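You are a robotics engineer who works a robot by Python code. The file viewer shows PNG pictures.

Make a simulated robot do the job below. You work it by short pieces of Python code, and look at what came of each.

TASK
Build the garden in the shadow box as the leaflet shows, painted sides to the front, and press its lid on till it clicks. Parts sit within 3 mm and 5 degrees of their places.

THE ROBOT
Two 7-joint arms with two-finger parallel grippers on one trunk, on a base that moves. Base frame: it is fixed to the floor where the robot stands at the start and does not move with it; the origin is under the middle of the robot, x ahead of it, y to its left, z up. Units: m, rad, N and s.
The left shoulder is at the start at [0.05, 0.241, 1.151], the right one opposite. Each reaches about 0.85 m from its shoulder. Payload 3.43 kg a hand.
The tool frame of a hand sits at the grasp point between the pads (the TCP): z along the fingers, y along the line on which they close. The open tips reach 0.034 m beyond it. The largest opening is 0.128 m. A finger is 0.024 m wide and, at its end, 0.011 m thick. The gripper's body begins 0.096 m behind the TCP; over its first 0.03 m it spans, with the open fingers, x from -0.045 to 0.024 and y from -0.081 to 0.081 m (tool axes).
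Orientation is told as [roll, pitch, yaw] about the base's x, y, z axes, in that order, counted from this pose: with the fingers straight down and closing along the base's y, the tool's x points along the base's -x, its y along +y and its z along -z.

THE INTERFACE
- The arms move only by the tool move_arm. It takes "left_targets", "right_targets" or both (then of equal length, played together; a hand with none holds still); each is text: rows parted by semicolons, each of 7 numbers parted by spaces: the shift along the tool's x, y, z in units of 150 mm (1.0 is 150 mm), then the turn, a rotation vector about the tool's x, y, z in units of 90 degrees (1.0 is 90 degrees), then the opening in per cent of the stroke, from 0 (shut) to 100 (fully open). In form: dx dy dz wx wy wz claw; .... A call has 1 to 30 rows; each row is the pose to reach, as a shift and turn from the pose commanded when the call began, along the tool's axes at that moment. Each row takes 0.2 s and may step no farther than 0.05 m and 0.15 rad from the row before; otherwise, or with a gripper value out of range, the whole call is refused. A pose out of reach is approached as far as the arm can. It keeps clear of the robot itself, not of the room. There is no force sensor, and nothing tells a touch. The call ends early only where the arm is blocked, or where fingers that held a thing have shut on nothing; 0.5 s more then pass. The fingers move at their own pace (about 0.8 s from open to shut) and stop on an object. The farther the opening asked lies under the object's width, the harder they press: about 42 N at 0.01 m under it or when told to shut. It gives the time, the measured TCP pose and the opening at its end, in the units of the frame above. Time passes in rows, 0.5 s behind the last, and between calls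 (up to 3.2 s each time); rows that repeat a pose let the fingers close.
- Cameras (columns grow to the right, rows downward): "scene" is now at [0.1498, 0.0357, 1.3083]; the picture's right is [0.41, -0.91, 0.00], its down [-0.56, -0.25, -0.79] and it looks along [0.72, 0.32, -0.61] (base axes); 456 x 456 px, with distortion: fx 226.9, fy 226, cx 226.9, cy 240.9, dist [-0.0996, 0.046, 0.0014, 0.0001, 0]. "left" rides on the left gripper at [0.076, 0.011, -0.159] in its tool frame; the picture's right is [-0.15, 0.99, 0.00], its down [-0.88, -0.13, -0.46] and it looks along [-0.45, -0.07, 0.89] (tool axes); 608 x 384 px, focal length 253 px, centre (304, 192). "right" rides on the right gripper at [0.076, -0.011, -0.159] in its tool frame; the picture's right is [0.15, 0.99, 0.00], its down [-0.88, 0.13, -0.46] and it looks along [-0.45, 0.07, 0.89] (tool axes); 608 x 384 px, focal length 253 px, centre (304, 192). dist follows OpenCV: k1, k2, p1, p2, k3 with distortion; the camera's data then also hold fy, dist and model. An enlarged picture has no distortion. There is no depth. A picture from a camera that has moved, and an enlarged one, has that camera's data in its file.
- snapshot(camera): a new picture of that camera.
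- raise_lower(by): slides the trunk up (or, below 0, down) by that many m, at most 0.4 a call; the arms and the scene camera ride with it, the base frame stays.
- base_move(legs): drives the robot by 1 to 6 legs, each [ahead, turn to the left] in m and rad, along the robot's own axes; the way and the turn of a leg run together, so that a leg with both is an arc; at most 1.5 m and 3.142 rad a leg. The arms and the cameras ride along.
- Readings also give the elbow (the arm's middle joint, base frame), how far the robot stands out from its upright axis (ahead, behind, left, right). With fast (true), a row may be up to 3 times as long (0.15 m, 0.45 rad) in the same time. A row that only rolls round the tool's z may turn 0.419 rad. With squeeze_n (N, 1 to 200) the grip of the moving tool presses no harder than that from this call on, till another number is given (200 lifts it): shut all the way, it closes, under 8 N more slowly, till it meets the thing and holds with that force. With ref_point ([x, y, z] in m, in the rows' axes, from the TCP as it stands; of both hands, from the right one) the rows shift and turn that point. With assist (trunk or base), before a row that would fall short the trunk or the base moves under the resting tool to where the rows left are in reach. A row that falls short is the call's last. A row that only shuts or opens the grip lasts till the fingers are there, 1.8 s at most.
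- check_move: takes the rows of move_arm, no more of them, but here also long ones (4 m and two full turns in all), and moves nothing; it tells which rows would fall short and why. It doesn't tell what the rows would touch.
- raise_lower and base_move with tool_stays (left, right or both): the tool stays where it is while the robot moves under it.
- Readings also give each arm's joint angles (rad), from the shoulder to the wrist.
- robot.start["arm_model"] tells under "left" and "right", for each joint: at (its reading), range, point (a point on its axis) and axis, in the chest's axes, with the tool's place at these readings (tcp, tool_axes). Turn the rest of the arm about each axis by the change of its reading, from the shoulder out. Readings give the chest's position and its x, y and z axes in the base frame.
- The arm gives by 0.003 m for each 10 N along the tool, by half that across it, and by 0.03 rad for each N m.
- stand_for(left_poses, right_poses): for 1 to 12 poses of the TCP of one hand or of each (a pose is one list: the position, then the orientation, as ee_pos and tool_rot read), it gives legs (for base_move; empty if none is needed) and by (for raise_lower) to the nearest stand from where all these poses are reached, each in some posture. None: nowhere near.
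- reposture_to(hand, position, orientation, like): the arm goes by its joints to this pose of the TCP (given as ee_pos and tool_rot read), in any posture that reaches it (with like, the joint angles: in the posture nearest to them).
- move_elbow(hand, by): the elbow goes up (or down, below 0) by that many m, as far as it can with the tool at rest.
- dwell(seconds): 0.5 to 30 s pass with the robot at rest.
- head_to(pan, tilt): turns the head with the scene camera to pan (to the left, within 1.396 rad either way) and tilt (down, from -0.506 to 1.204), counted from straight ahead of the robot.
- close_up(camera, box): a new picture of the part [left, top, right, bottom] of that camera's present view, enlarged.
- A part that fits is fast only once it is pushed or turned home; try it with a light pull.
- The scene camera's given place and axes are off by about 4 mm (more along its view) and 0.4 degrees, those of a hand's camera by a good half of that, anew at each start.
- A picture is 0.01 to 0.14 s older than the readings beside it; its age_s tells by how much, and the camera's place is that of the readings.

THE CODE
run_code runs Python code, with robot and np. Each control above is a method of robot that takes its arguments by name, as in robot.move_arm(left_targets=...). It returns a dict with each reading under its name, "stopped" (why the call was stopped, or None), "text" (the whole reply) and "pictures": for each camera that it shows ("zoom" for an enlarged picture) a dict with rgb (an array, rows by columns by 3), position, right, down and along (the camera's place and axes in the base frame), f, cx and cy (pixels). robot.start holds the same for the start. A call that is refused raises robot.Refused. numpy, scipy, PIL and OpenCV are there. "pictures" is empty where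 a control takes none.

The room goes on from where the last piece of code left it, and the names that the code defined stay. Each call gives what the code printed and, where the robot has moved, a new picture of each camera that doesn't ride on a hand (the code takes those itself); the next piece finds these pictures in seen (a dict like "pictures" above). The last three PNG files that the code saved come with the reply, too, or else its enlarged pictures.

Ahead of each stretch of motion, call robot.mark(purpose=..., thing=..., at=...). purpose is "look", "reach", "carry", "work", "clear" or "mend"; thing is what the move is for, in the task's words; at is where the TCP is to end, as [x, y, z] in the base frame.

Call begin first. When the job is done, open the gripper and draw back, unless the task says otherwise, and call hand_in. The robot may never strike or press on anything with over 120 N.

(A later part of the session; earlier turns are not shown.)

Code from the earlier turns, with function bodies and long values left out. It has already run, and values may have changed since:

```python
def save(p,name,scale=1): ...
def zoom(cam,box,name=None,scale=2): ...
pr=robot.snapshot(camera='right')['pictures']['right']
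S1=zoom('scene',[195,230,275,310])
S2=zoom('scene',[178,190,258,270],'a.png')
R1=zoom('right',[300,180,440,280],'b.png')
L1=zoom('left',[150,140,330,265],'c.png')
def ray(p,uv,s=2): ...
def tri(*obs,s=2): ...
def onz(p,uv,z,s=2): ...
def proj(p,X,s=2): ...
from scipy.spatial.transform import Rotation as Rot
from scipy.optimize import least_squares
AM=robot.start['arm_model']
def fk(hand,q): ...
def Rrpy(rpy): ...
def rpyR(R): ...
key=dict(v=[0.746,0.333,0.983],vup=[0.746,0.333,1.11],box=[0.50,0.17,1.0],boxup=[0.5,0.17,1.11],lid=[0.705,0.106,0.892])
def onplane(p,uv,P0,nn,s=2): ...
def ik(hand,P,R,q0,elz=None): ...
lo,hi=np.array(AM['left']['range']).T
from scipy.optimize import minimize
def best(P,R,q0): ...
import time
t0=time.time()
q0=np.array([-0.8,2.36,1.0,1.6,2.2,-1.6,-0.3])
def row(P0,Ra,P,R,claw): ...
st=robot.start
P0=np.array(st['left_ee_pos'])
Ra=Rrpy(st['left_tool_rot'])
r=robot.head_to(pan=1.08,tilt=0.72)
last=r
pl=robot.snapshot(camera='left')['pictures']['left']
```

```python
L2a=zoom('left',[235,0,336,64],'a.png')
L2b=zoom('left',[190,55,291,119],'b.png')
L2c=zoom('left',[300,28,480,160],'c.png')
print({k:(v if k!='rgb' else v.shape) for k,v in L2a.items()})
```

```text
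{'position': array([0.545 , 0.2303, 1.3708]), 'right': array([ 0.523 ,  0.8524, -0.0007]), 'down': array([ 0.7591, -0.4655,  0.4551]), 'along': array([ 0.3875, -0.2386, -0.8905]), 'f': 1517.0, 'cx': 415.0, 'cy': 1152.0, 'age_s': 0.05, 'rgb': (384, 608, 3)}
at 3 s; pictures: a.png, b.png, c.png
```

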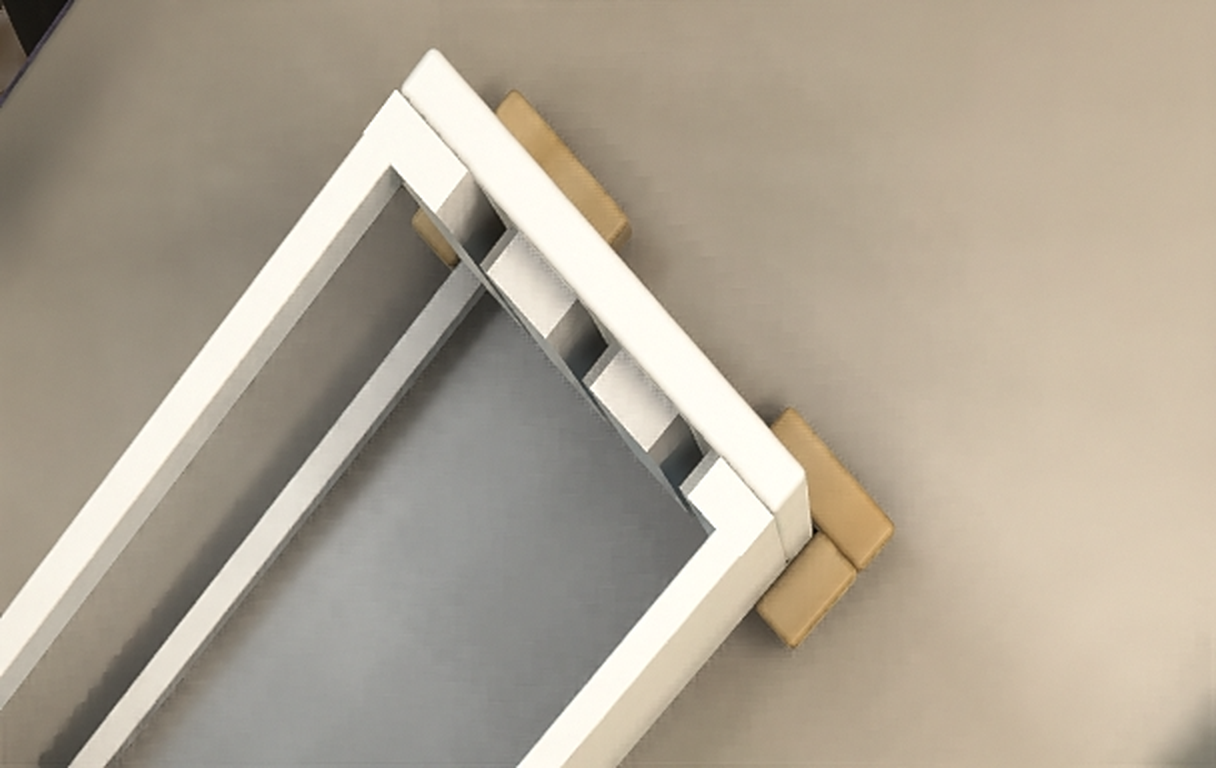

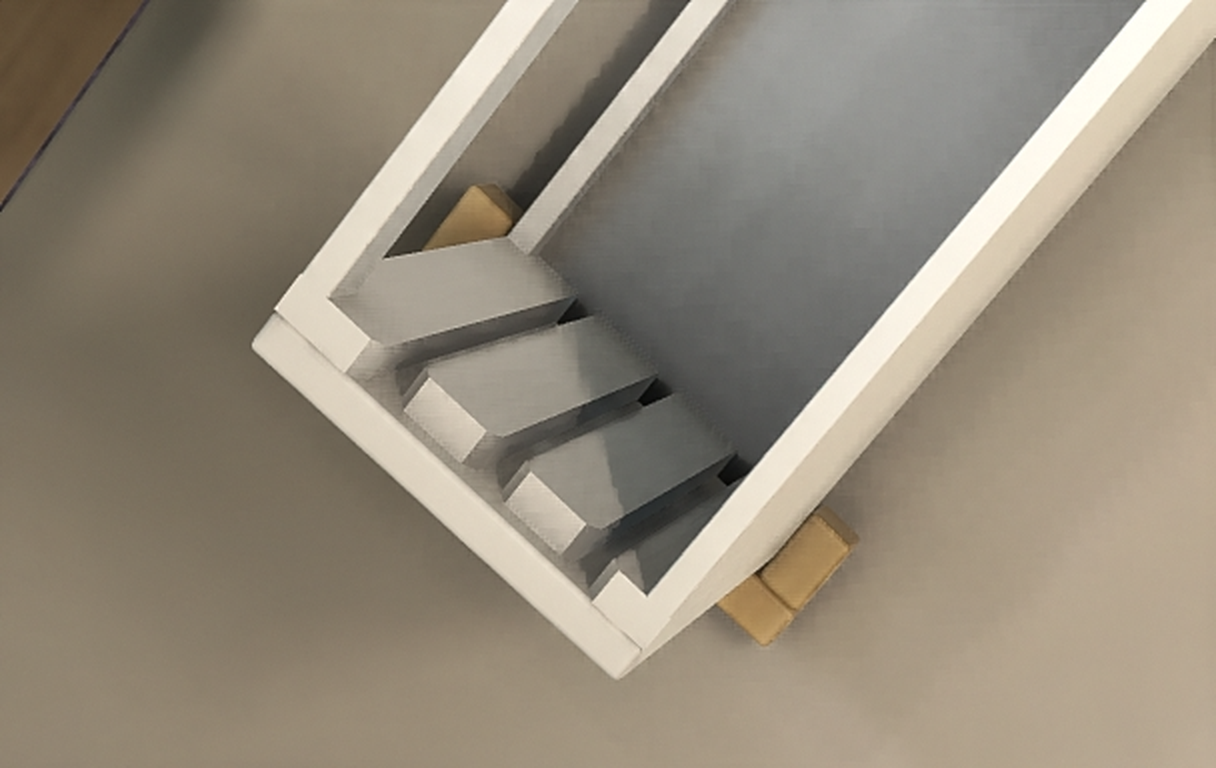

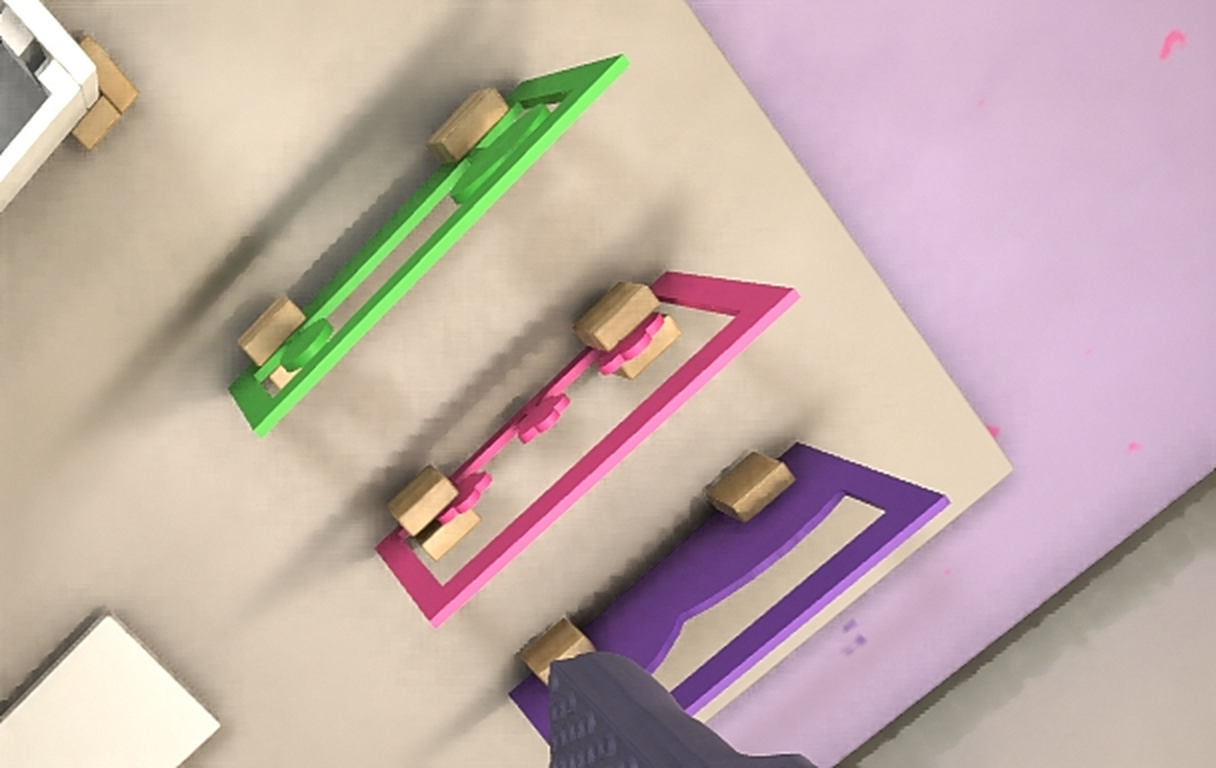

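```python
S3a=zoom('scene',[198,183,274,259],'a.png')
S3b=zoom('scene',[208,234,284,310],'b.png')
pr2=robot.snapshot(camera='right')['pictures']['right']; save(pr2,'c.png',2)
```

```text
at 3 s; pictures: a.png, b.png, c.png
```

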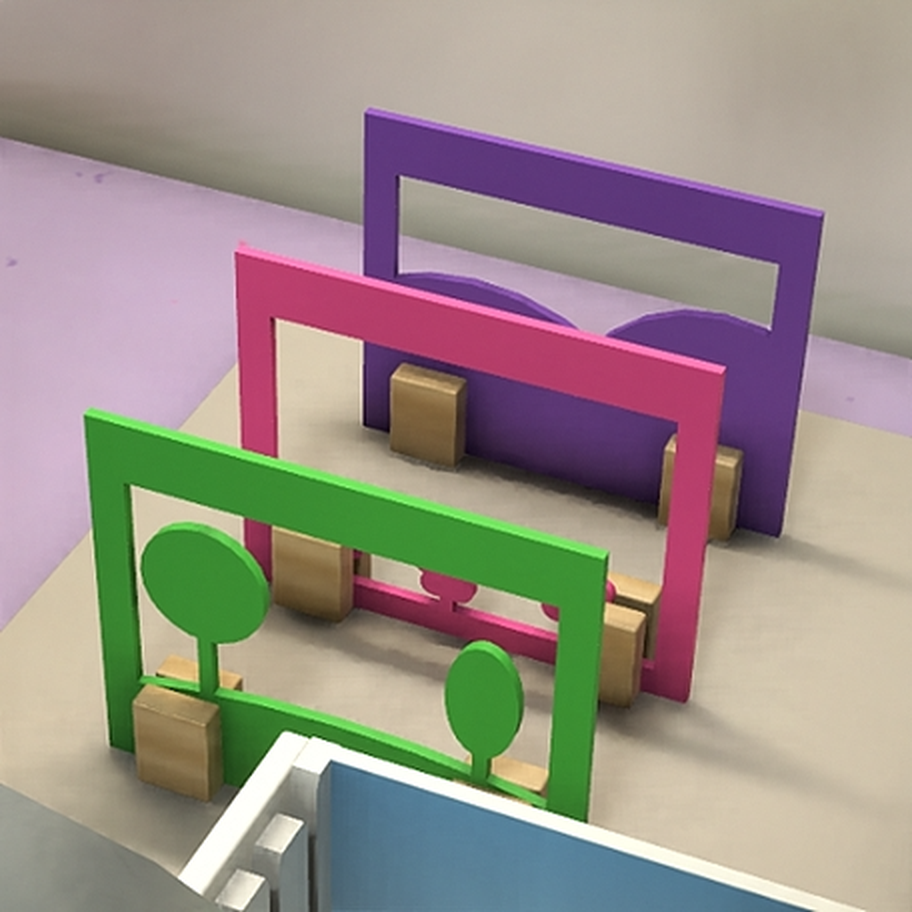

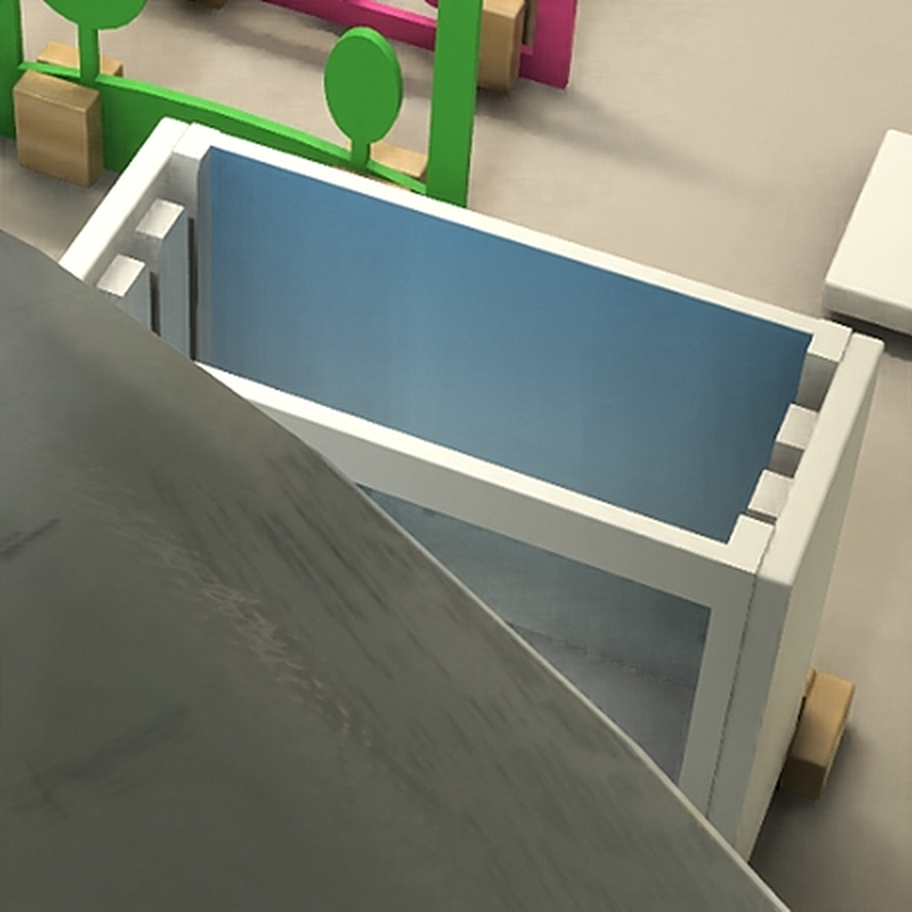

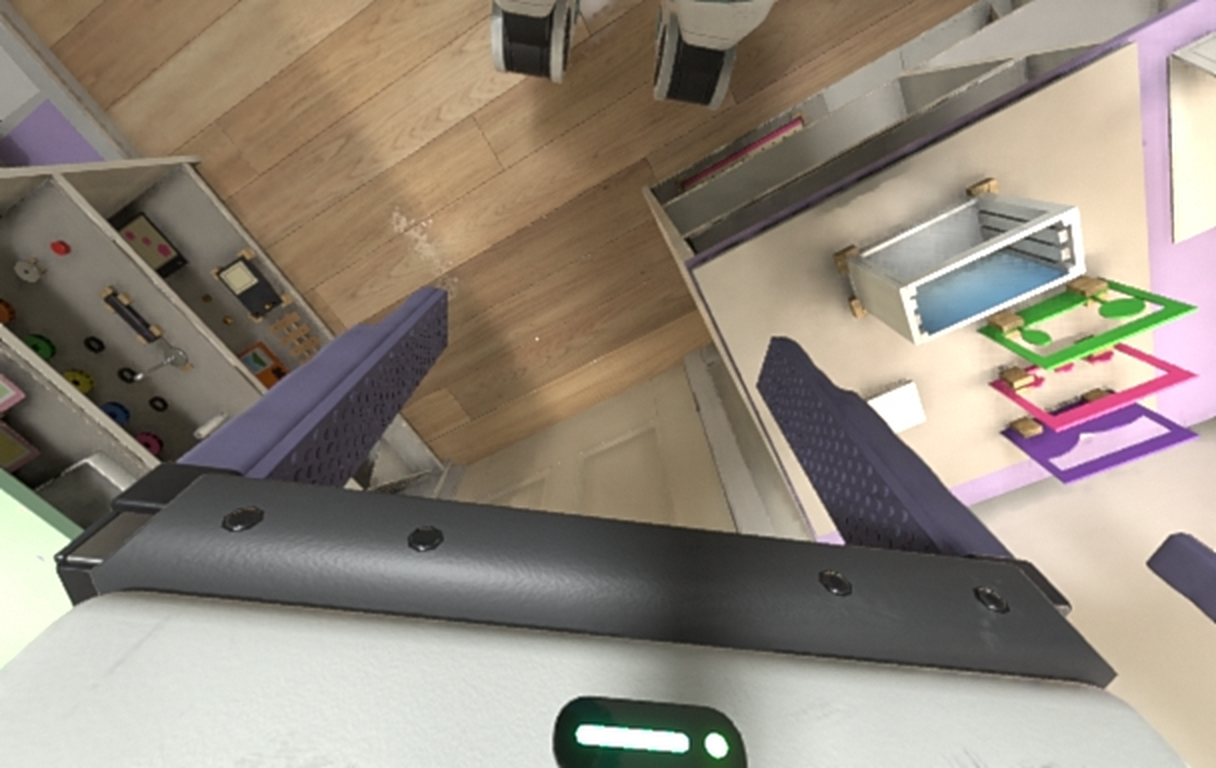

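```python
R2a=zoom('right',[410,85,550,178],'a.png')
R2b=zoom('right',[470,130,606,248],'b.png')
L2d=zoom('left',[242,131,343,195],'c.png')
```

```text
at 3 s; pictures: a.png, b.png, c.png
```

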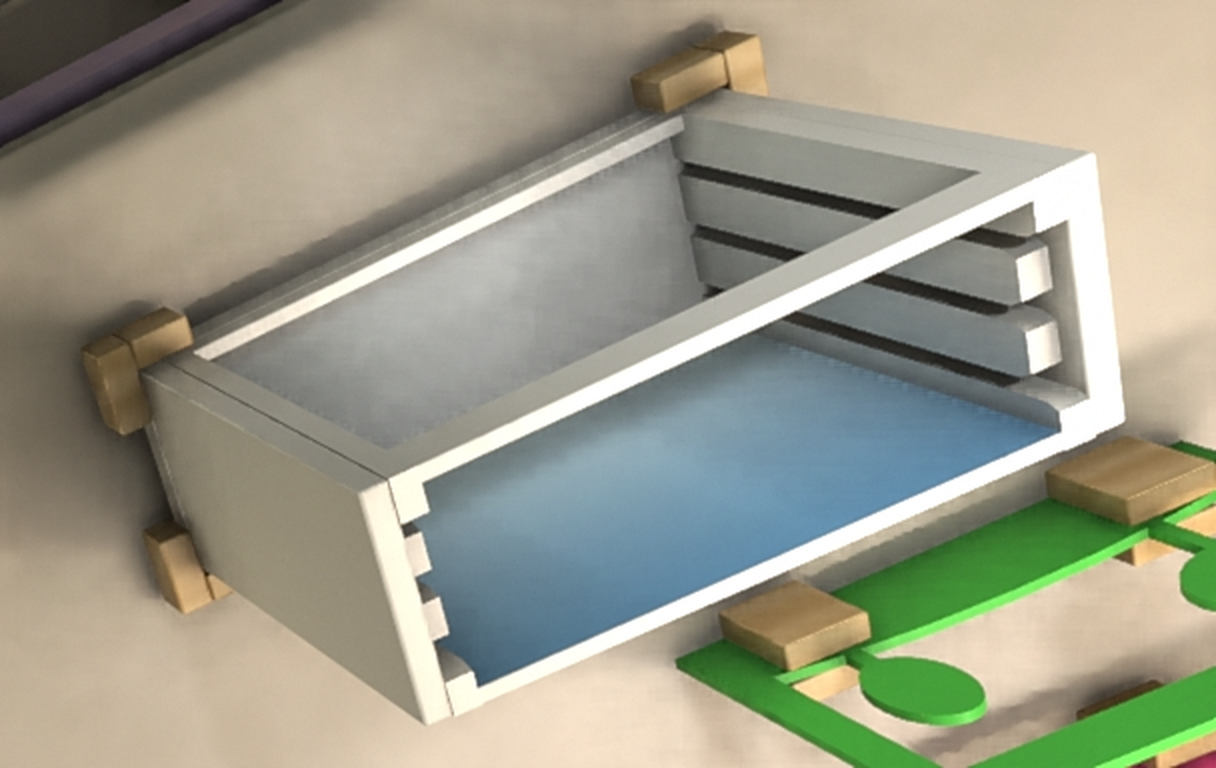

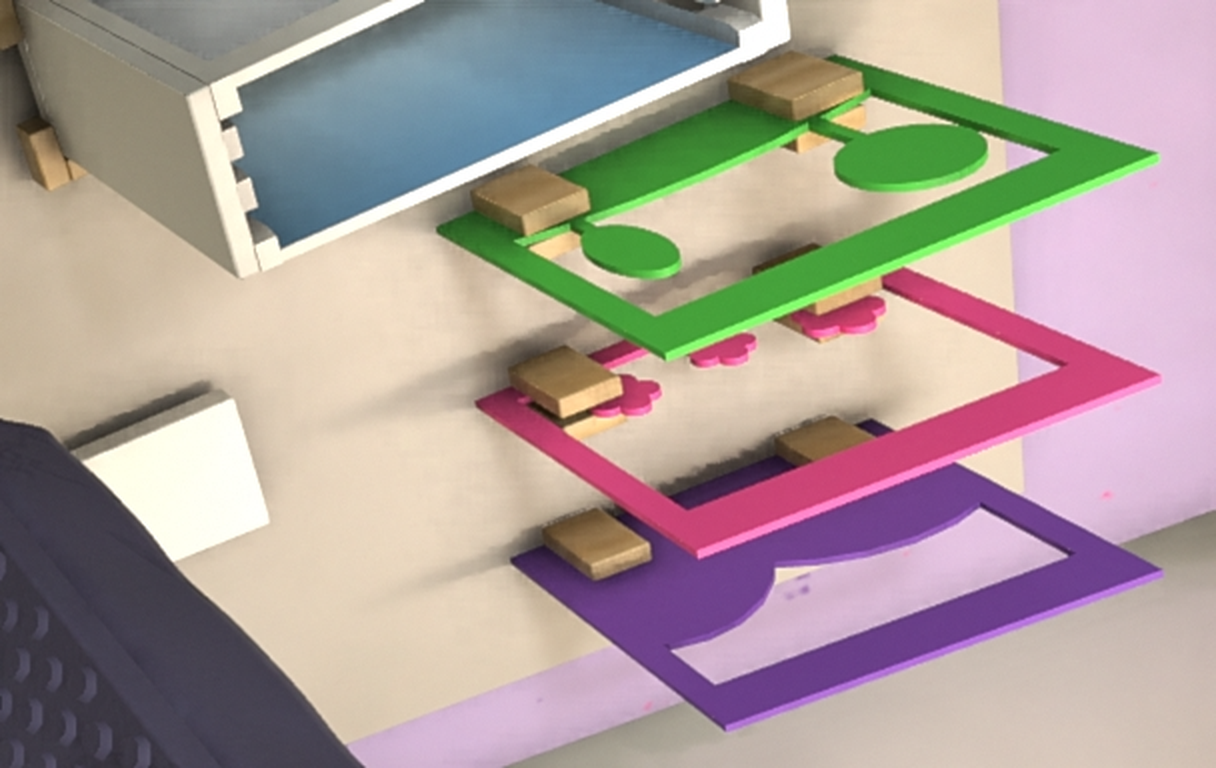

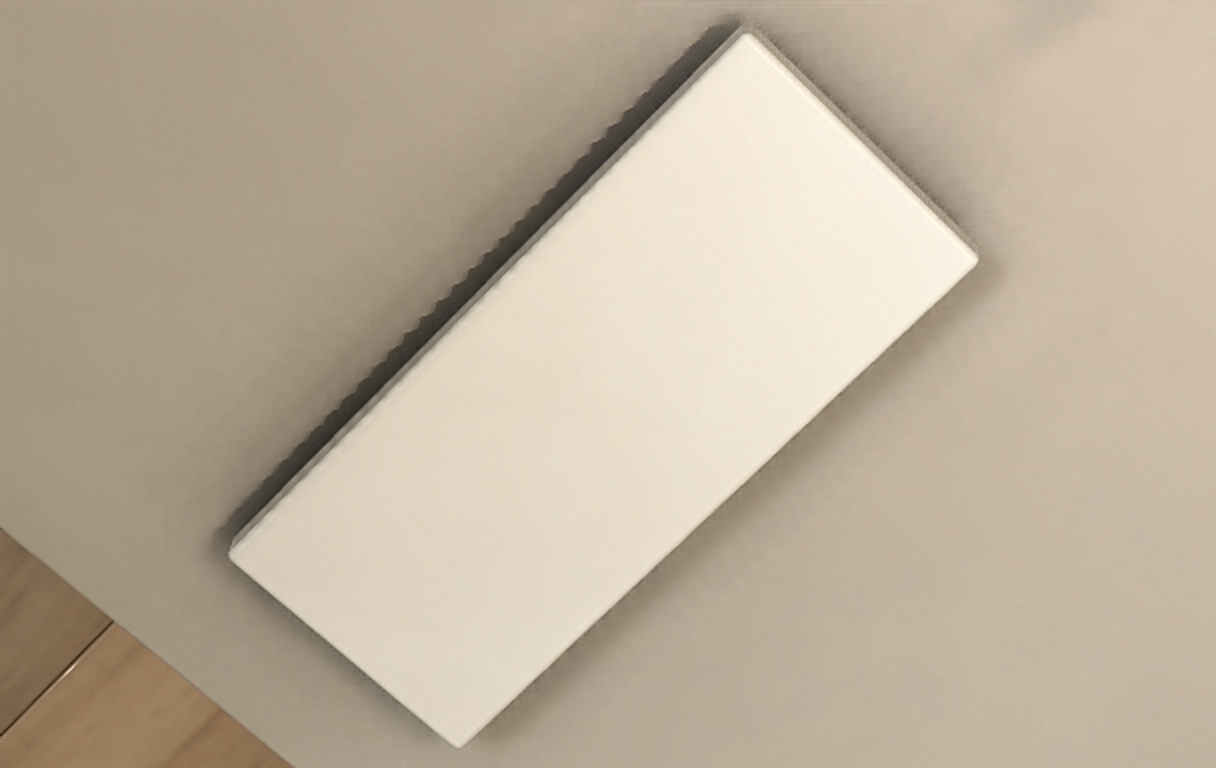

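```python
PAR={};PRI={}
def par(n,v,s=None):
    PAR[n]=np.atleast_1d(np.array(v,float))
    if s is not None: PRI[n]=(PAR[n].copy(),np.broadcast_to(np.array(s,float),PAR[n].shape).copy())
for c,s in (('left',0.6),('right',0.6),('scene',1)): par('cam_'+c,np.zeros(6),np.r_[0.003,0.003,0.004,[0.005]*3]*s)
par('box',[0.51,0.17,0.967,0.25]);par('bdim',[0.029,0.069,0.024,0.056])
par('fdim',[0.0615,0.1,0.0015,0.856],[1,1,0.0005,1])
for k,xy in dict(g=(0.60,0.297),p=(0.673,0.315),v=(0.746,0.333)).items(): par('f'+k,[*xy,0.25,0],[1,1,1,0.02])
par('lid',[0.705,0.106,0.868,0.25]);par('ldim',[0.029,0.069])
def axes(y): return np.array([np.cos(y),np.sin(y),0]),np.array([-np.sin(y),np.cos(y),0])
Z=np.array([0,0,1.])
def boxpt(P,a,b,c=0):
    n,w=axes(P['box'][3]);return P['box'][:3]+a*n+b*w+c*Z
def pt(P,name):
    if callable(name): return name(P)
    o,k=name.split(':')
    if o=='b':
        i=2 if k[0]=='i' else 0;k=k[-2:]
        return boxpt(P,P['bdim'][i]*(1 if k[0]=='B' else -1),P['bdim'][i+1]*(1 if k[1]=='L' else -1))
    if o=='l':
        n,w=axes(P['lid'][3]);return P['lid'][:3]+n*P['ldim'][0]*(1 if k[0]=='B' else -1)+w*P['ldim'][1]*(1 if k[1]=='L' else -1)
    f=P['f'+o];hw,h,ht,z0=P['fdim'];n,w=axes(f[2])
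    return np.array([f[0],f[1],z0+h])+w*hw*(1 if k[1]=='L' else -1)+n*ht*(1 if k[2]=='b' else -1)-(h*(Z+f[3]*n) if k[0]=='B' else 0)
def cam(P,p):
    Rc=np.stack([p['right'],p['down'],p['along']],1);u,_,vt=np.linalg.svd(Rc);Rc=u@vt
    e=P['cam_'+p['cam']]+P['st_'+p['st']]
    R2=Rc@Rot.from_rotvec(e[3:]).as_matrix()
    return dict(p,position=p['position']+Rc@e[:3],right=R2[:,0],down=R2[:,1],along=R2[:,2])
OBS=[]
def tag(p,c,st):
    p['cam']=c;p['st']=st
    if 'st_'+st not in PAR: par('st_'+st,np.zeros(6),[0.0004]*3+[0.001]*3)
    return p
def add(p,c,st,d,sig=1.5):
    tag(p,c,st);OBS.append((p,d,sig))
add(L2a,'left','L2',{'b:FL':(434,47),'b:BL':(806,471),'b:iFL':(390,166),'b:iBL':(718,528)})
add(L2b,'left','L2',{'b:FR':(250,346),'b:BR':(619,681),'b:iFR':(329,298),'b:iBR':(647,596)})
add(R2a,'right','R2',{'b:FR':(359,493),'b:BR':(425,725),'b:FL':(1094,153),'b:BL':(1126,420),'b:iFR':(423,484),'b:iBR':(478,686),'b:iFL':(1033,201),'b:iBL':(1060,432)})
add(S3b,'scene','S3',{'b:BL':(166,116),'b:BR':(884,342),'b:FR':(791,587),'b:iFR':(728,542),'b:iBR':(812,334),'b:iBL':(211,146),'l:BL':(889,129),'l:FL':(824,284)})
add(S1,'scene','S1',{'b:FL':(114,340),'b:FR':(815,423),'b:BR':(827,232),'b:BL':(181,159),'b:iBL':(228,176),'b:iBR':(769,235),'b:iFR':(756,402),'b:iFL':(176,331),'l:BL':(715,112)})
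add(R1,'right','R1',{'b:FR':(300,351),'b:BR':(310,529),'b:BL':(829,490),'b:iFR':(345,361),'b:iBR':(352,514),'b:iBL':(785,482),'l:FL':(373,590)})
add(L1,'left','L1',{'b:FR':(104,397),'b:BL':(585,403),'g:TLf':(985,510),'g:TRf':(649,619),'g:BLf':(986,362),'p:BLf':(1057,512),'l:FL':(544,577)})
add(S3a,'scene','S3',{'g:TLf':(84,414),'g:TRf':(606,558),'g:BLf':(110,746),'p:TLf':(235,251),'p:TRf':(724,374),'p:BRf':(686,702),'v:TLf':(365,113),'v:TRf':(823,217),'v:BLf':(364,425),'v:BRf':(779,537)})
add(L2c,'left','L2',{'g:TLf':(621,54),'g:TLb':(630,62),'g:TRf':(253,431),'g:TRb':(262,438),'g:BRf':(229,390),'g:BLf':(521,82),'p:TLf':(792,287),'p:TLb':(801,295),'p:TRf':(428,620),'p:TRb':(436,628),'p:BRf':(375,549),'p:BLf':(667,271),'v:TLf':(943,493),'v:TLb':(950,501),'v:BLf':(798,442),'v:BRf':(509,694)})
add(R2b,'right','R2',{'g:TLf':(1157,153),'g:TRf':(665,349),'g:TRb':(668,360),'g:BRf':(438,228),'p:TLf':(1159,374),'p:TRf':(697,549),'p:TRb':(700,559),'p:BRf':(475,403),'v:TLf':(1161,569),'v:TRf':(725,722),'v:TRb':(728,730),'v:BRf':(511,559),'l:FL':(233,399),'l:BL':(269,523)})
add(S2,'scene','S1',{'g:TLf':(95,398),'g:TRf':(587,445),'g:BLf':(136,703),'p:TLf':(183,248),'p:BRf':(627,584),'v:TLf':(258,120),'v:BLf':(280,401)})
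add(L2d,'left','L2',{'l:FL':(748,30),'l:BL':(981,260),'l:BR':(459,750),'l:FR':(227,554)})
EXTRA=[]
def solve(show=True,names=None):
    ks=list(PAR);ix=np.cumsum([0]+[len(PAR[k]) for k in ks])
    un=lambda x:{k:x[ix[i]:ix[i+1]] for i,k in enumerate(ks)}
    def f(x):
        P=un(x);r=[(P[k]-m)/s for k,(m,s) in PRI.items()]
        for p,d,sig in OBS:
            r.append(((proj(cam(P,p),np.array([pt(P,k) for k in d]))-np.array(list(d.values())))/sig).ravel())
        for g in EXTRA: r.append(np.ravel(g(P)))
        return np.concatenate(r)
    s=least_squares(f,np.concatenate([PAR[k] for k in ks]),loss='soft_l1',f_scale=2,x_scale=0.001)
    PAR.update({k:v.copy() for k,v in un(s.x).items()});sd=un(np.sqrt(np.diag(np.linalg.pinv(s.jac.T@s.jac))))
    if show:
        for k in ks:
            if (names and k in names) or (not names and not k.startswith('st_')): print(k,PAR[k],'+-',sd[k]*1000)
        print('rms',[(p['st'],round(float(np.sqrt(np.mean((proj(cam(PAR,p),np.array([pt(PAR,k) for k in d]))-np.array(list(d.values())))**2))),1)) for p,d,_ in OBS])
solve()
for k in PAR:
    if k.startswith('st_'): print(k,PAR[k]*1000)
```

```text
cam_left [ 0.0007  0.001  -0.0039 -0.0031 -0.0037  0.0001] +- [1.5006 1.2984 1.8477 1.8101 2.031  1.8856]
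cam_right [-0.0001 -0.001   0.001   0.0035  0.0016 -0.001 ] +- [1.0832 1.2035 1.7224 1.6991 1.6043 1.8386]
cam_scene [-0.0002  0.0041  0.0008  0.0001  0.0011  0.0026] +- [1.1192 1.5113 1.5427 1.6684 1.8093 1.6652]
box [0.5076 0.1702 0.9673 0.2402] +- [1.4962 1.2538 2.1689 2.003 ]
bdim [0.0285 0.0679 0.0248 0.0565] +- [0.1178 0.2297 0.1089 0.1967]
fdim [0.0615 0.0991 0.0015 0.8546] +- [0.2238 0.4865 0.1117 2.4958]
fg [ 0.5997  0.2949  0.2421 -0.0012] +- [1.7845 1.5761 2.7756 3.6583]
fp [ 0.6718  0.3124  0.2416 -0.0056] +- [2.0044 1.6909 3.0711 4.2683]
fv [ 0.7438  0.3299  0.2399 -0.0067] +- [2.2691 1.8222 3.7844 4.7595]
lid [0.6974 0.104  0.8668 0.238 ] +- [2.0749 1.3992 2.474  2.5896]
ldim [0.0286 0.0677] +- [0.1648 0.2926]
rms [('L2', 1.4), ('L2', 1.5), ('R2', 1.0), ('S3', 1.0), ('S1', 1.0), ('R1', 0.7), ('L1', 2.7), ('S3', 1.0), ('L2', 0.7), ('R2', 1.3), ('S1', 0.8), ('L2', 0.3)]
st_L2 [ 0.2963 -0.0726 -0.0494  0.1924  0.5952  1.4701]
st_R2 [-0.1651 -0.0804  0.1099  0.2845 -0.4743 -0.2516]
st_S3 [-0.0209  0.1071  0.0144 -0.2585 -0.1292 -0.4543]
st_S1 [ 0.0179 -0.0462 -0.0068  0.2611  0.1715  0.5651]
st_R1 [ 0.1584  0.0314 -0.0815  0.0569  0.6699  0.1371]
st_L1 [-0.2578  0.1208 -0.0343 -0.5132 -1.0333 -1.4399]
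at 3 s; pictures: none, as the robot has not moved
```

```python
def C(p): return cam(PAR,p)
def tobox(X):
    n,w=axes(PAR['box'][3]);d=X-PAR['box'][:3];return (np.stack([d@n,d@w,d@Z],-1)*1000).round(1)
def T(*o):
    x,e=tri(*[(C(p),uv) for p,uv in o]);return tobox(x),e
bz=PAR['box'][2]
print('left end ribs at top');
for uv in [(468,171),(436,212),(720,457),(687,496),(396,90),(772,514)]: print(tobox(onz(C(L2a),uv,bz)))
print('right end')
for uv in [(370,339),(346,372),(618,570),(592,602),(275,309),(642,650)]: print(tobox(onz(C(L2b),uv,bz)))
print('mid ribs L')
print(T((L2a,(486,273)),(R2a,(1015,258))),T((L2a,(545,338)),(R2a,(1022,302))),T((L2a,(589,387)),(R2a,(1026,334))),T((L2a,(647,452)),(R2a,(1032,375))))
print('mid ribs R')
for uv in [(429,378),(486,431),(530,472),(587,525)]: print(tobox(onz(C(L2b),uv,bz-0.007)))
n_,w_=axes(PAR['box'][3])
print('R inner plane')
for uv in [(429,378),(486,431),(530,472),(587,525),(385,346),(427,367),(499,437),(527,461),(600,530),(615,559),(577,299),(594,315),(657,376),(674,393),(737,454),(529,254)]: print(uv,tobox(onplane(C(L2b),uv,boxpt(PAR,0,-PAR['bdim'][3]),w_)))
f=PAR['fg'];print('bar',onplane(C(S3a),(126,484),pt(PAR,'g:TLf'),n_)-pt(PAR,'g:TLf'),'rack',onplane(C(S3a),(220,700),pt(PAR,'g:TLf'),n_)-pt(PAR,'g:TLf'))
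F1a=zoom('left',[160,155,261,219],'a.png');F1b=zoom('left',[355,130,456,194],'b.png')
S3f=zoom('scene',[238,70,330,162],'c.png')
```

```text
left end ribs at top
[-18.3  62.1   0. ]
[-18.4  56.7   0. ]
[20.3 62.   0. ]
[20.3 56.5  0. ]
[-28.8  62.1   0. ]
[28.5 62.1  0. ]
right end
[-18.6 -56.8   0. ]
[-18.5 -62.    0. ]
[ 20.2 -56.9   0. ]
[ 20.2 -62.3   0. ]
[-29.  -62.3   0. ]
[ 28.5 -62.5   0. ]
mid ribs L
(array([-11.6,  56.6,  -6. ]), [0.1, 0.1]) (array([-2.4, 56.5, -5.4]), [0.0, 0.0]) (array([ 4.4, 56.5, -5.4]), [0.1, 0.1]) (array([13.6, 56.5, -5.3]), [0.0, 0.0])
mid ribs R
[-11.7 -57.2  -7. ]
[ -2.8 -57.2  -7. ]
[  4.2 -57.2  -7. ]
[ 13.4 -57.1  -7. ]
R inner plane
(429, 378) [-11.4 -56.5  -4.5]
(486, 431) [ -2.5 -56.5  -4.6]
(530, 472) [  4.5 -56.5  -4.6]
(587, 525) [ 13.6 -56.5  -4.7]
(385, 346) [-17.  -56.5  -1.2]
(427, 367) [-12.8 -56.5  -7.8]
(499, 437) [ -1.2 -56.5  -6.8]
(527, 461) [  3.  -56.5  -7.6]
(600, 530) [ 14.9 -56.5  -7.3]
(615, 559) [ 18.9 -56.5  -1.7]
(577, 299) [ -16.4  -56.5 -100.6]
(594, 315) [ -13.1  -56.5 -100.8]
(657, 376) [  -0.8  -56.5 -100.6]
(674, 393) [   2.7  -56.5 -100.2]
(737, 454) [  15.3  -56.5 -100. ]
(529, 254) [ -25.4  -56.5 -100. ]
bar [ 0.0022 -0.0092 -0.0163] rack [ 0.0074 -0.0302 -0.0729]
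at 3 s; pictures: a.png, b.png, c.png
```

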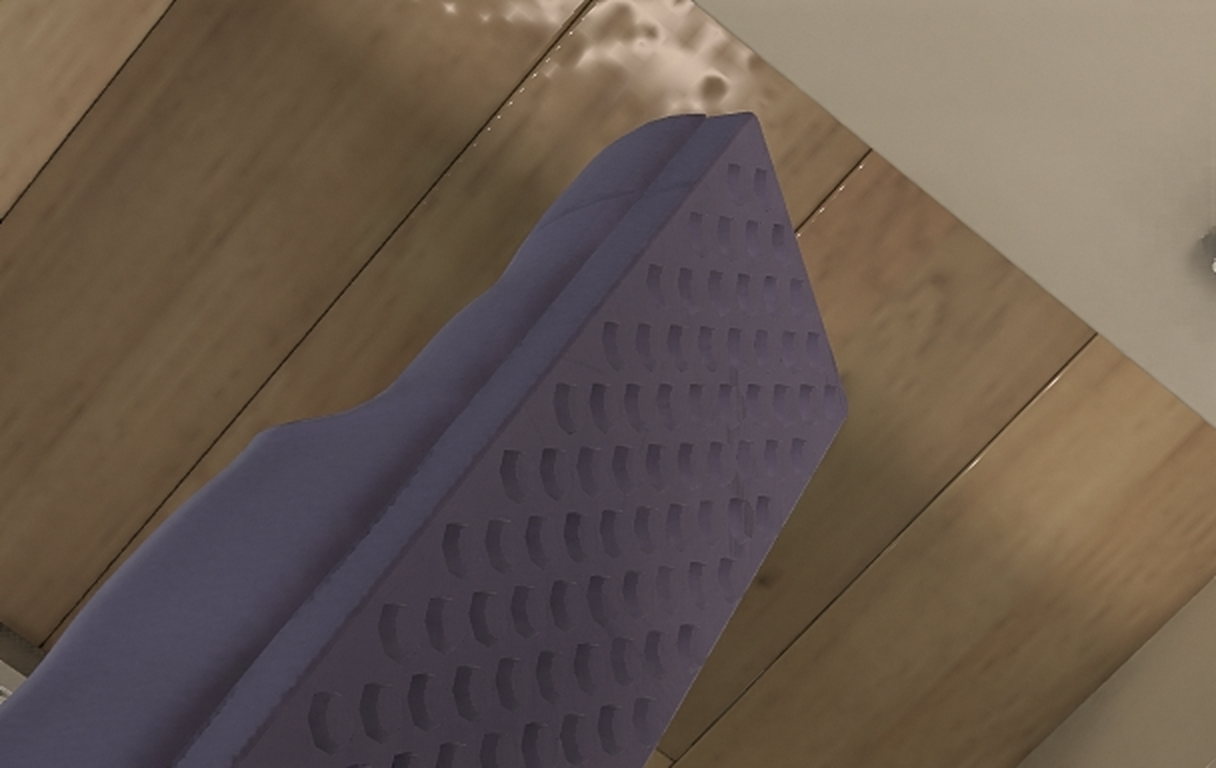

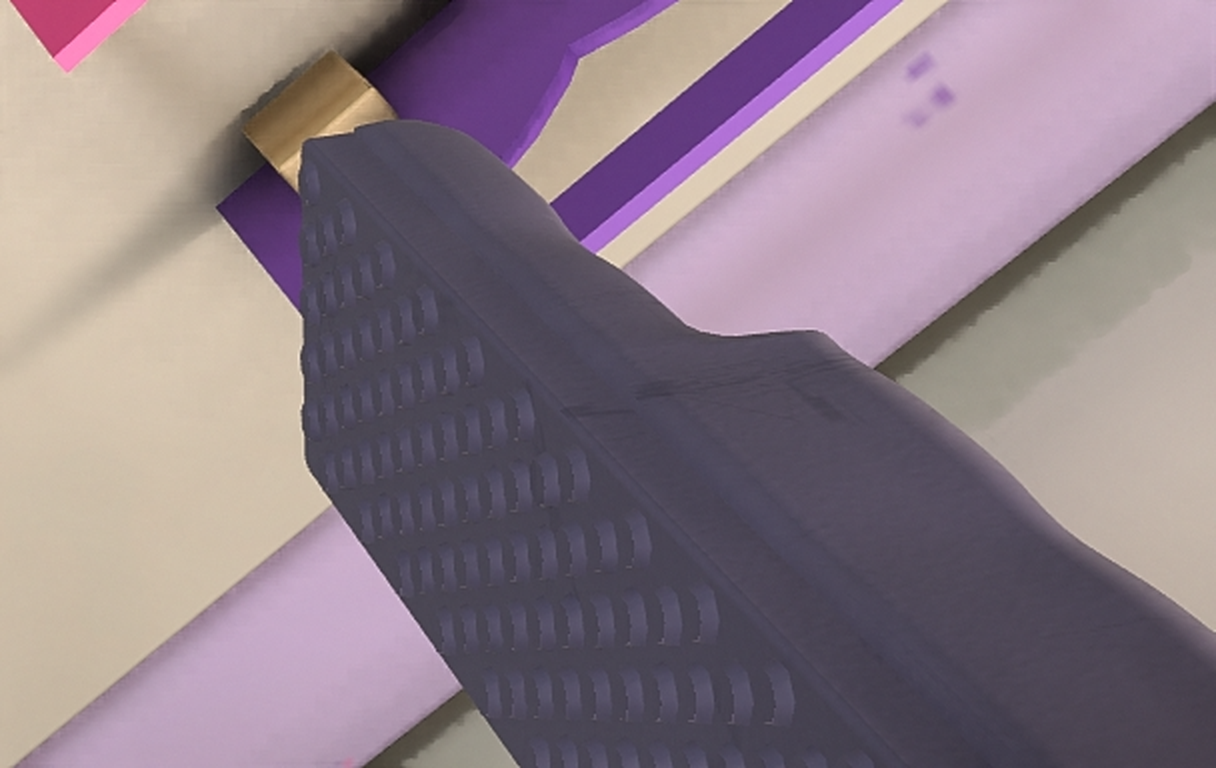

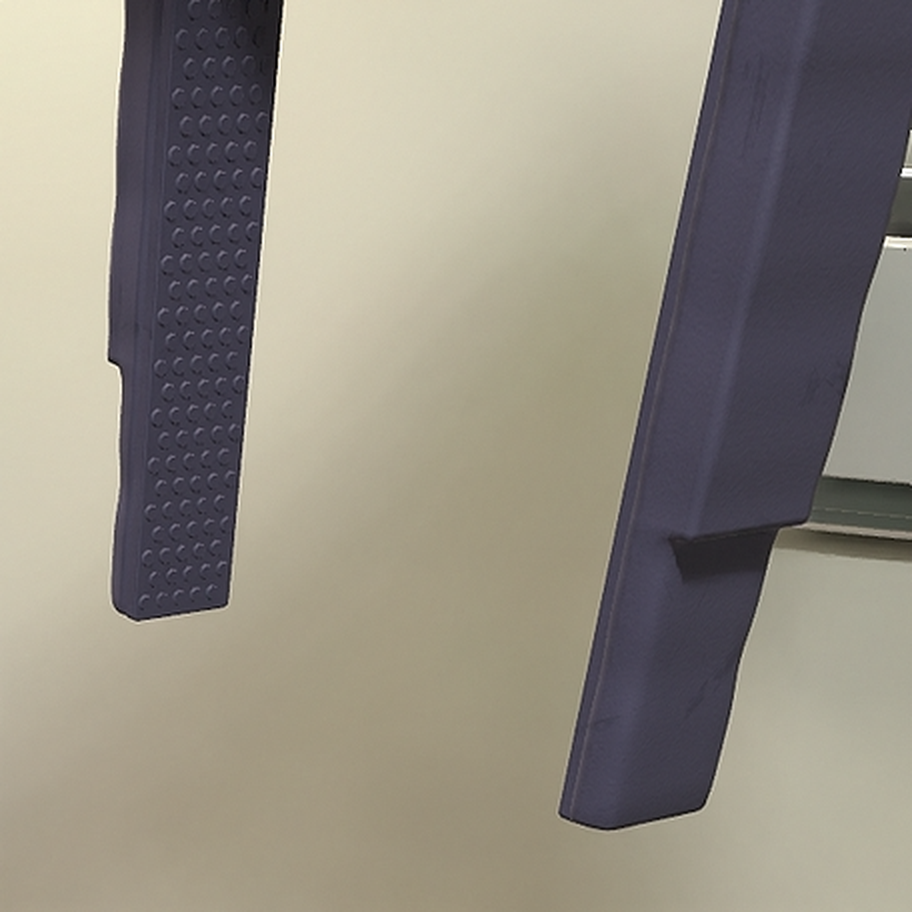

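```python
par('fing',[0.012,0.0003,0.034],[0.0004,0.0005,0.0004])
# nominal camera-in-tool transform, from the readings
def toolpose(r): return np.array(r['left_ee_pos']),Rrpy(r['left_tool_rot'])
r=robot.snapshot(camera='left');print(r['text']);print(r.keys())
Pt,Rt=toolpose(last)
for p,(a,b) in ((L2a,toolpose(last)),(L1,toolpose(robot.start))):
    Rc=np.stack([p['right'],p['down'],p['along']],1);print(b.T@(p['position']-a));print(b.T@Rc)
```

```text
taken
dict_keys(['stopped', 'text', 'taken', 'pictures'])
[ 0.0773  0.0121 -0.1599]
[[-0.1448 -0.8811 -0.4502]
 [ 0.9895 -0.1292 -0.0657]
 [-0.0003 -0.455   0.8906]]
[ 0.0773  0.0135 -0.1587]
[[-0.1491 -0.8797 -0.4517]
 [ 0.9889 -0.132  -0.0694]
 [ 0.0015 -0.457   0.8895]]
at 3 s; pictures: none, as the robot has not moved
```

```python
ya,ti=0.1468,0.4735
NP=np.array([0.0764,0.0113,-0.1592])
NR=np.stack([[-np.sin(ya),np.cos(ya),0],[-np.cos(ti)*np.cos(ya),-np.cos(ti)*np.sin(ya),-np.sin(ti)],[-np.sin(ti)*np.cos(ya),-np.sin(ti)*np.sin(ya),np.cos(ti)]],1)
for k in list(PRI):
    if k.startswith('st_'): PRI[k]=(np.zeros(6),np.array([0.0008]*3+[0.002]*3))
par('st_tool',np.zeros(6),1e-6)
def intool(p): return dict(p,position=NP,right=NR[:,0],down=NR[:,1],along=NR[:,2],cam='left',st='tool')
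def tag(p,c,st):
    p['cam']=c;p['st']=st
    if 'st_'+st not in PAR: par('st_'+st,np.zeros(6),[0.0008]*3+[0.002]*3)
    return p
def toolof(P,p):
    Rc=np.stack([p['right'],p['down'],p['along']],1);u,_,vt=np.linalg.svd(Rc);Rc=u@vt;e=P['st_'+p['st']]
    R=Rc@Rot.from_rotvec(e[3:]).as_matrix()@NR.T
    return p['position']+Rc@e[:3]-R@NP,R
def tip(sx,sy,gap): return lambda P:np.array([sx*P['fing'][0],sy*(gap/2+P['fing'][1]),P['fing'][2]])
def world(p,fn):
    def g(P):
        a,R=toolof(P,p);return a+R@fn(P)
    return g
def reading(p,r):
    a,R=toolpose(r)
    def g(P):
        b,Q=toolof(P,p);return np.r_[(a-b)/0.0008,Rot.from_matrix(R@Q.T).as_rotvec()/0.002]
    EXTRA.append(g)
OBS.append((intool(F1a),{tip(1,-1,.128):(756,111),tip(-1,-1,.128):(850,410)},3))
OBS.append((intool(F1b),{tip(1,1,.128):(303,140),tip(-1,1,.128):(306,467)},3))
add(S3f,'scene','S3',{world(L2a,tip(1,1,.128)):(137,620),world(L2a,tip(-1,1,.128)):(229,606),world(L2a,tip(1,-1,.128)):(558,816)},2)
reading(L2a,last);reading(L1,robot.start)
solve()

CMD=dict(P=np.array([0.611,0.1887,1.2109]),R=Rrpy([0,0,-0.4037]),claw=100.)
def pct(g): return g/0.128*100
def play(poses,**kw):
    global last
    rows=[row(CMD['P'],CMD['R'],P,R,c) for P,R,c in poses]
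    r=robot.move_arm(left_targets=';'.join(rows),**kw)
    CMD.update(P=np.array(poses[-1][0]),R=poses[-1][1],claw=poses[-1][2]);last=r
    print('rows',len(rows),'stopped',r['stopped'],'pos',r['left_ee_pos'],'rot',r['left_tool_rot'],'gap',r['left_finger_gap'],'q',r['left_joint angles'],'chest',r['chest position'])
    print('   cmd',CMD['P'],rpyR(CMD['R']))
    if r['stopped']: print(r['text'])
    return r
def path(vias,R=None,claw=None,v=0.035,rad=0.03,nmin=2,start=None,turn=(0,1)):
    P0,Ra,c0=start if start else (CMD['P'],CMD['R'],CMD['claw'])
    R=Ra if R is None else R;claw=c0 if claw is None else claw
    W=[np.array(P0)]+[np.array(x,float) for x in vias];pts=[W[0]]
    rads=np.broadcast_to(rad,max(len(W)-2,1))
    for i in range(1,len(W)-1):
        a,b=W[i-1]-W[i],W[i+1]-W[i];la,lb=np.linalg.norm(a),np.linalg.norm(b)
        A=W[i]+a/la*min(rads[i-1],la*(0.9 if i==1 else 0.5));B=W[i]+b/lb*min(rads[i-1],lb*(0.9 if i==len(W)-2 else 0.5))
        pts+=[(1-t)**2*A+2*t*(1-t)*W[i]+t*t*B for t in np.linspace(0,1,12)]
    pts=np.array(pts+[W[-1]]);s=np.r_[0,np.cumsum(np.linalg.norm(np.diff(pts,axis=0),axis=1)+1e-12)]
    rv=Rot.from_matrix(Ra.T@R).as_rotvec()
    n=int(max(nmin,np.ceil(1.5*s[-1]/v),np.ceil(1.5*np.linalg.norm(rv)/0.14/(turn[1]-turn[0]))))
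    out=[]
    for t in np.arange(1,n+1)/n:
        u=3*t*t-2*t**3;k=np.clip((u-turn[0])/(turn[1]-turn[0]),0,1)
        out.append((np.array([np.interp(u*s[-1],s,pts[:,j]) for j in range(3)]),Ra@Rot.from_rotvec(rv*k).as_matrix(),c0+(claw-c0)*k))
    return out
def ftop(k): return np.array([*PAR['f'+k][:2],PAR['fdim'][3]+PAR['fdim'][1]])
def Rg(y): return Rrpy([0,0,y-np.pi/2])
tgt=ftop('v')+Z*(0.034+0.012);print(tgt)
ps=path([tgt+Z*0.07,tgt],Rg(PAR['fv'][2]),pct(0.024),v=0.04,rad=0.06,turn=(0,0.85))
robot.mark(purpose='reach',thing='purple hills frame',at=list(map(float,ftop('v')+Z*0.0265)))
r=play(ps)
pl=robot.snapshot(camera='left')['pictures']['left']; save(pl,'b.png',2)
```

```text
cam_left [ 0.0023  0.0012 -0.0034 -0.003  -0.0026  0.0006] +- [0.4566 0.4361 0.7314 1.8068 1.923  1.1785]
cam_right [ 0.0001 -0.0004  0.0014  0.0032  0.0011 -0.0001] +- [1.0919 1.0093 1.2422 1.9474 1.7649 1.8473]
cam_scene [-0.0003  0.0039  0.0016 -0.      0.0016  0.003 ] +- [0.9823 1.0625 1.2867 1.9315 1.9329 1.8694]
box [0.5093 0.1709 0.9657 0.2394] +- [0.7039 0.6005 0.9714 1.6687]
bdim [0.0286 0.0681 0.0248 0.0567] +- [0.1016 0.1845 0.0961 0.1594]
fdim [0.0617 0.0995 0.0015 0.8526] +- [0.1808 0.4538 0.1118 1.3294]
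fg [ 0.6018  0.2959  0.2415 -0.0018] +- [0.8087 0.6933 2.5274 3.6886]
fp [ 0.6742  0.3134  0.2409 -0.0062] +- [0.9585 0.7708 2.8609 4.2906]
fv [ 0.7464  0.331   0.2393 -0.0075] +- [1.1781 0.8766 3.6248 4.7991]
lid [0.6997 0.1043 0.8647 0.2371] +- [1.1445 0.7942 1.3038 2.3237]
ldim [0.0287 0.068 ] +- [0.1537 0.2525]
fing [0.0117 0.0006 0.034 ] +- [0.1075 0.2128 0.3907]
rms [('L2', 1.4), ('L2', 1.5), ('R2', 1.0), ('S3', 0.9), ('S1', 0.9), ('R1', 0.6), ('L1', 2.6), ('S3', 1.0), ('L2', 0.7), ('R2', 1.3), ('S1', 0.8), ('L2', 0.3), ('tool', 0.5), ('tool', 0.4), ('S3', 0.5)]
[0.7464 0.331  0.998 ]
rows 12 stopped None pos [0.7463, 0.3307, 0.9984] rot [0.0, 0.005, -1.333] gap 0.0243 q [-0.668, 2.021, 0.482, 1.208, 1.979, -1.485, -1.061] chest [0.1093, -0.022, 1.1504]
   cmd [0.7464 0.331  0.998 ] [ 0.      0.     -1.3315]
at 6 s; pictures: scene, b.png
```

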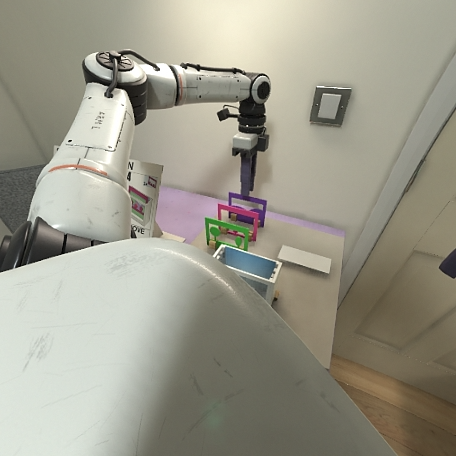

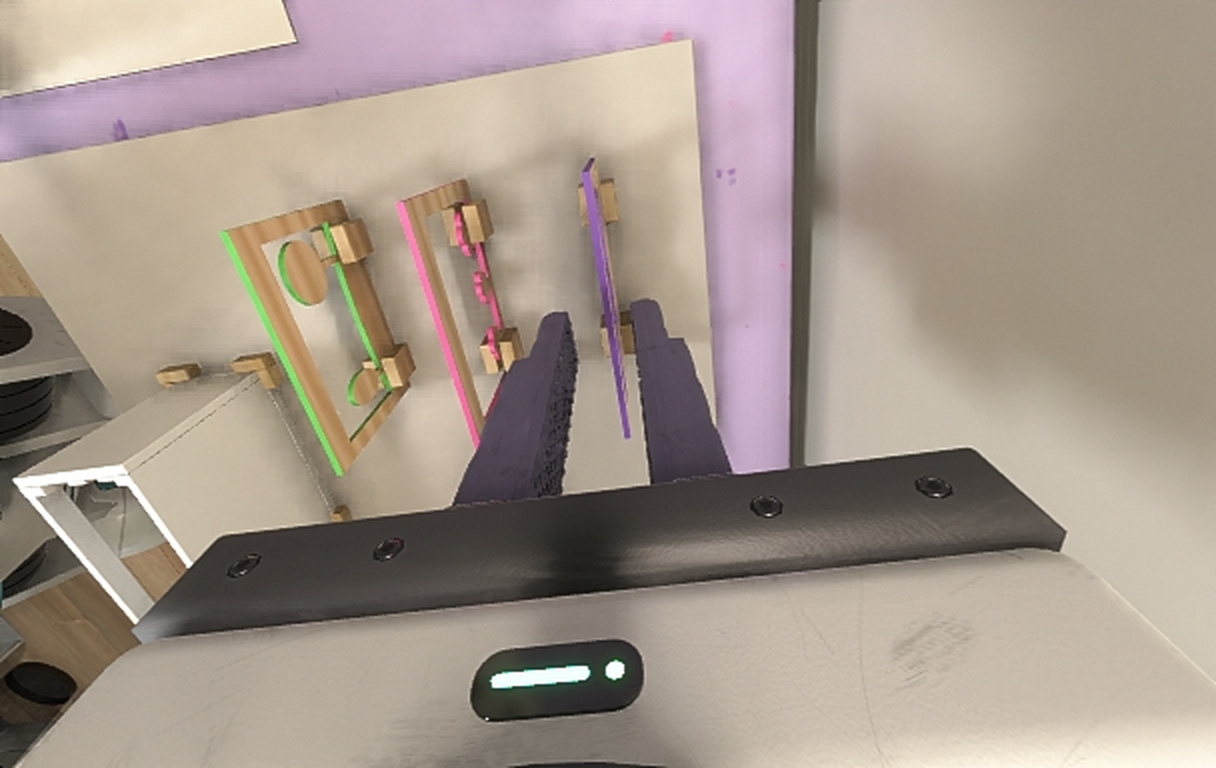

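```python
L3a=zoom('left',[100,70,345,245],'a.png')
S4=zoom('scene',[208,165,284,241],'b.png')
L3b=zoom('left',[240,72,350,185],'c.png')
```

```text
at 6 s; pictures: a.png, b.png, c.png
```

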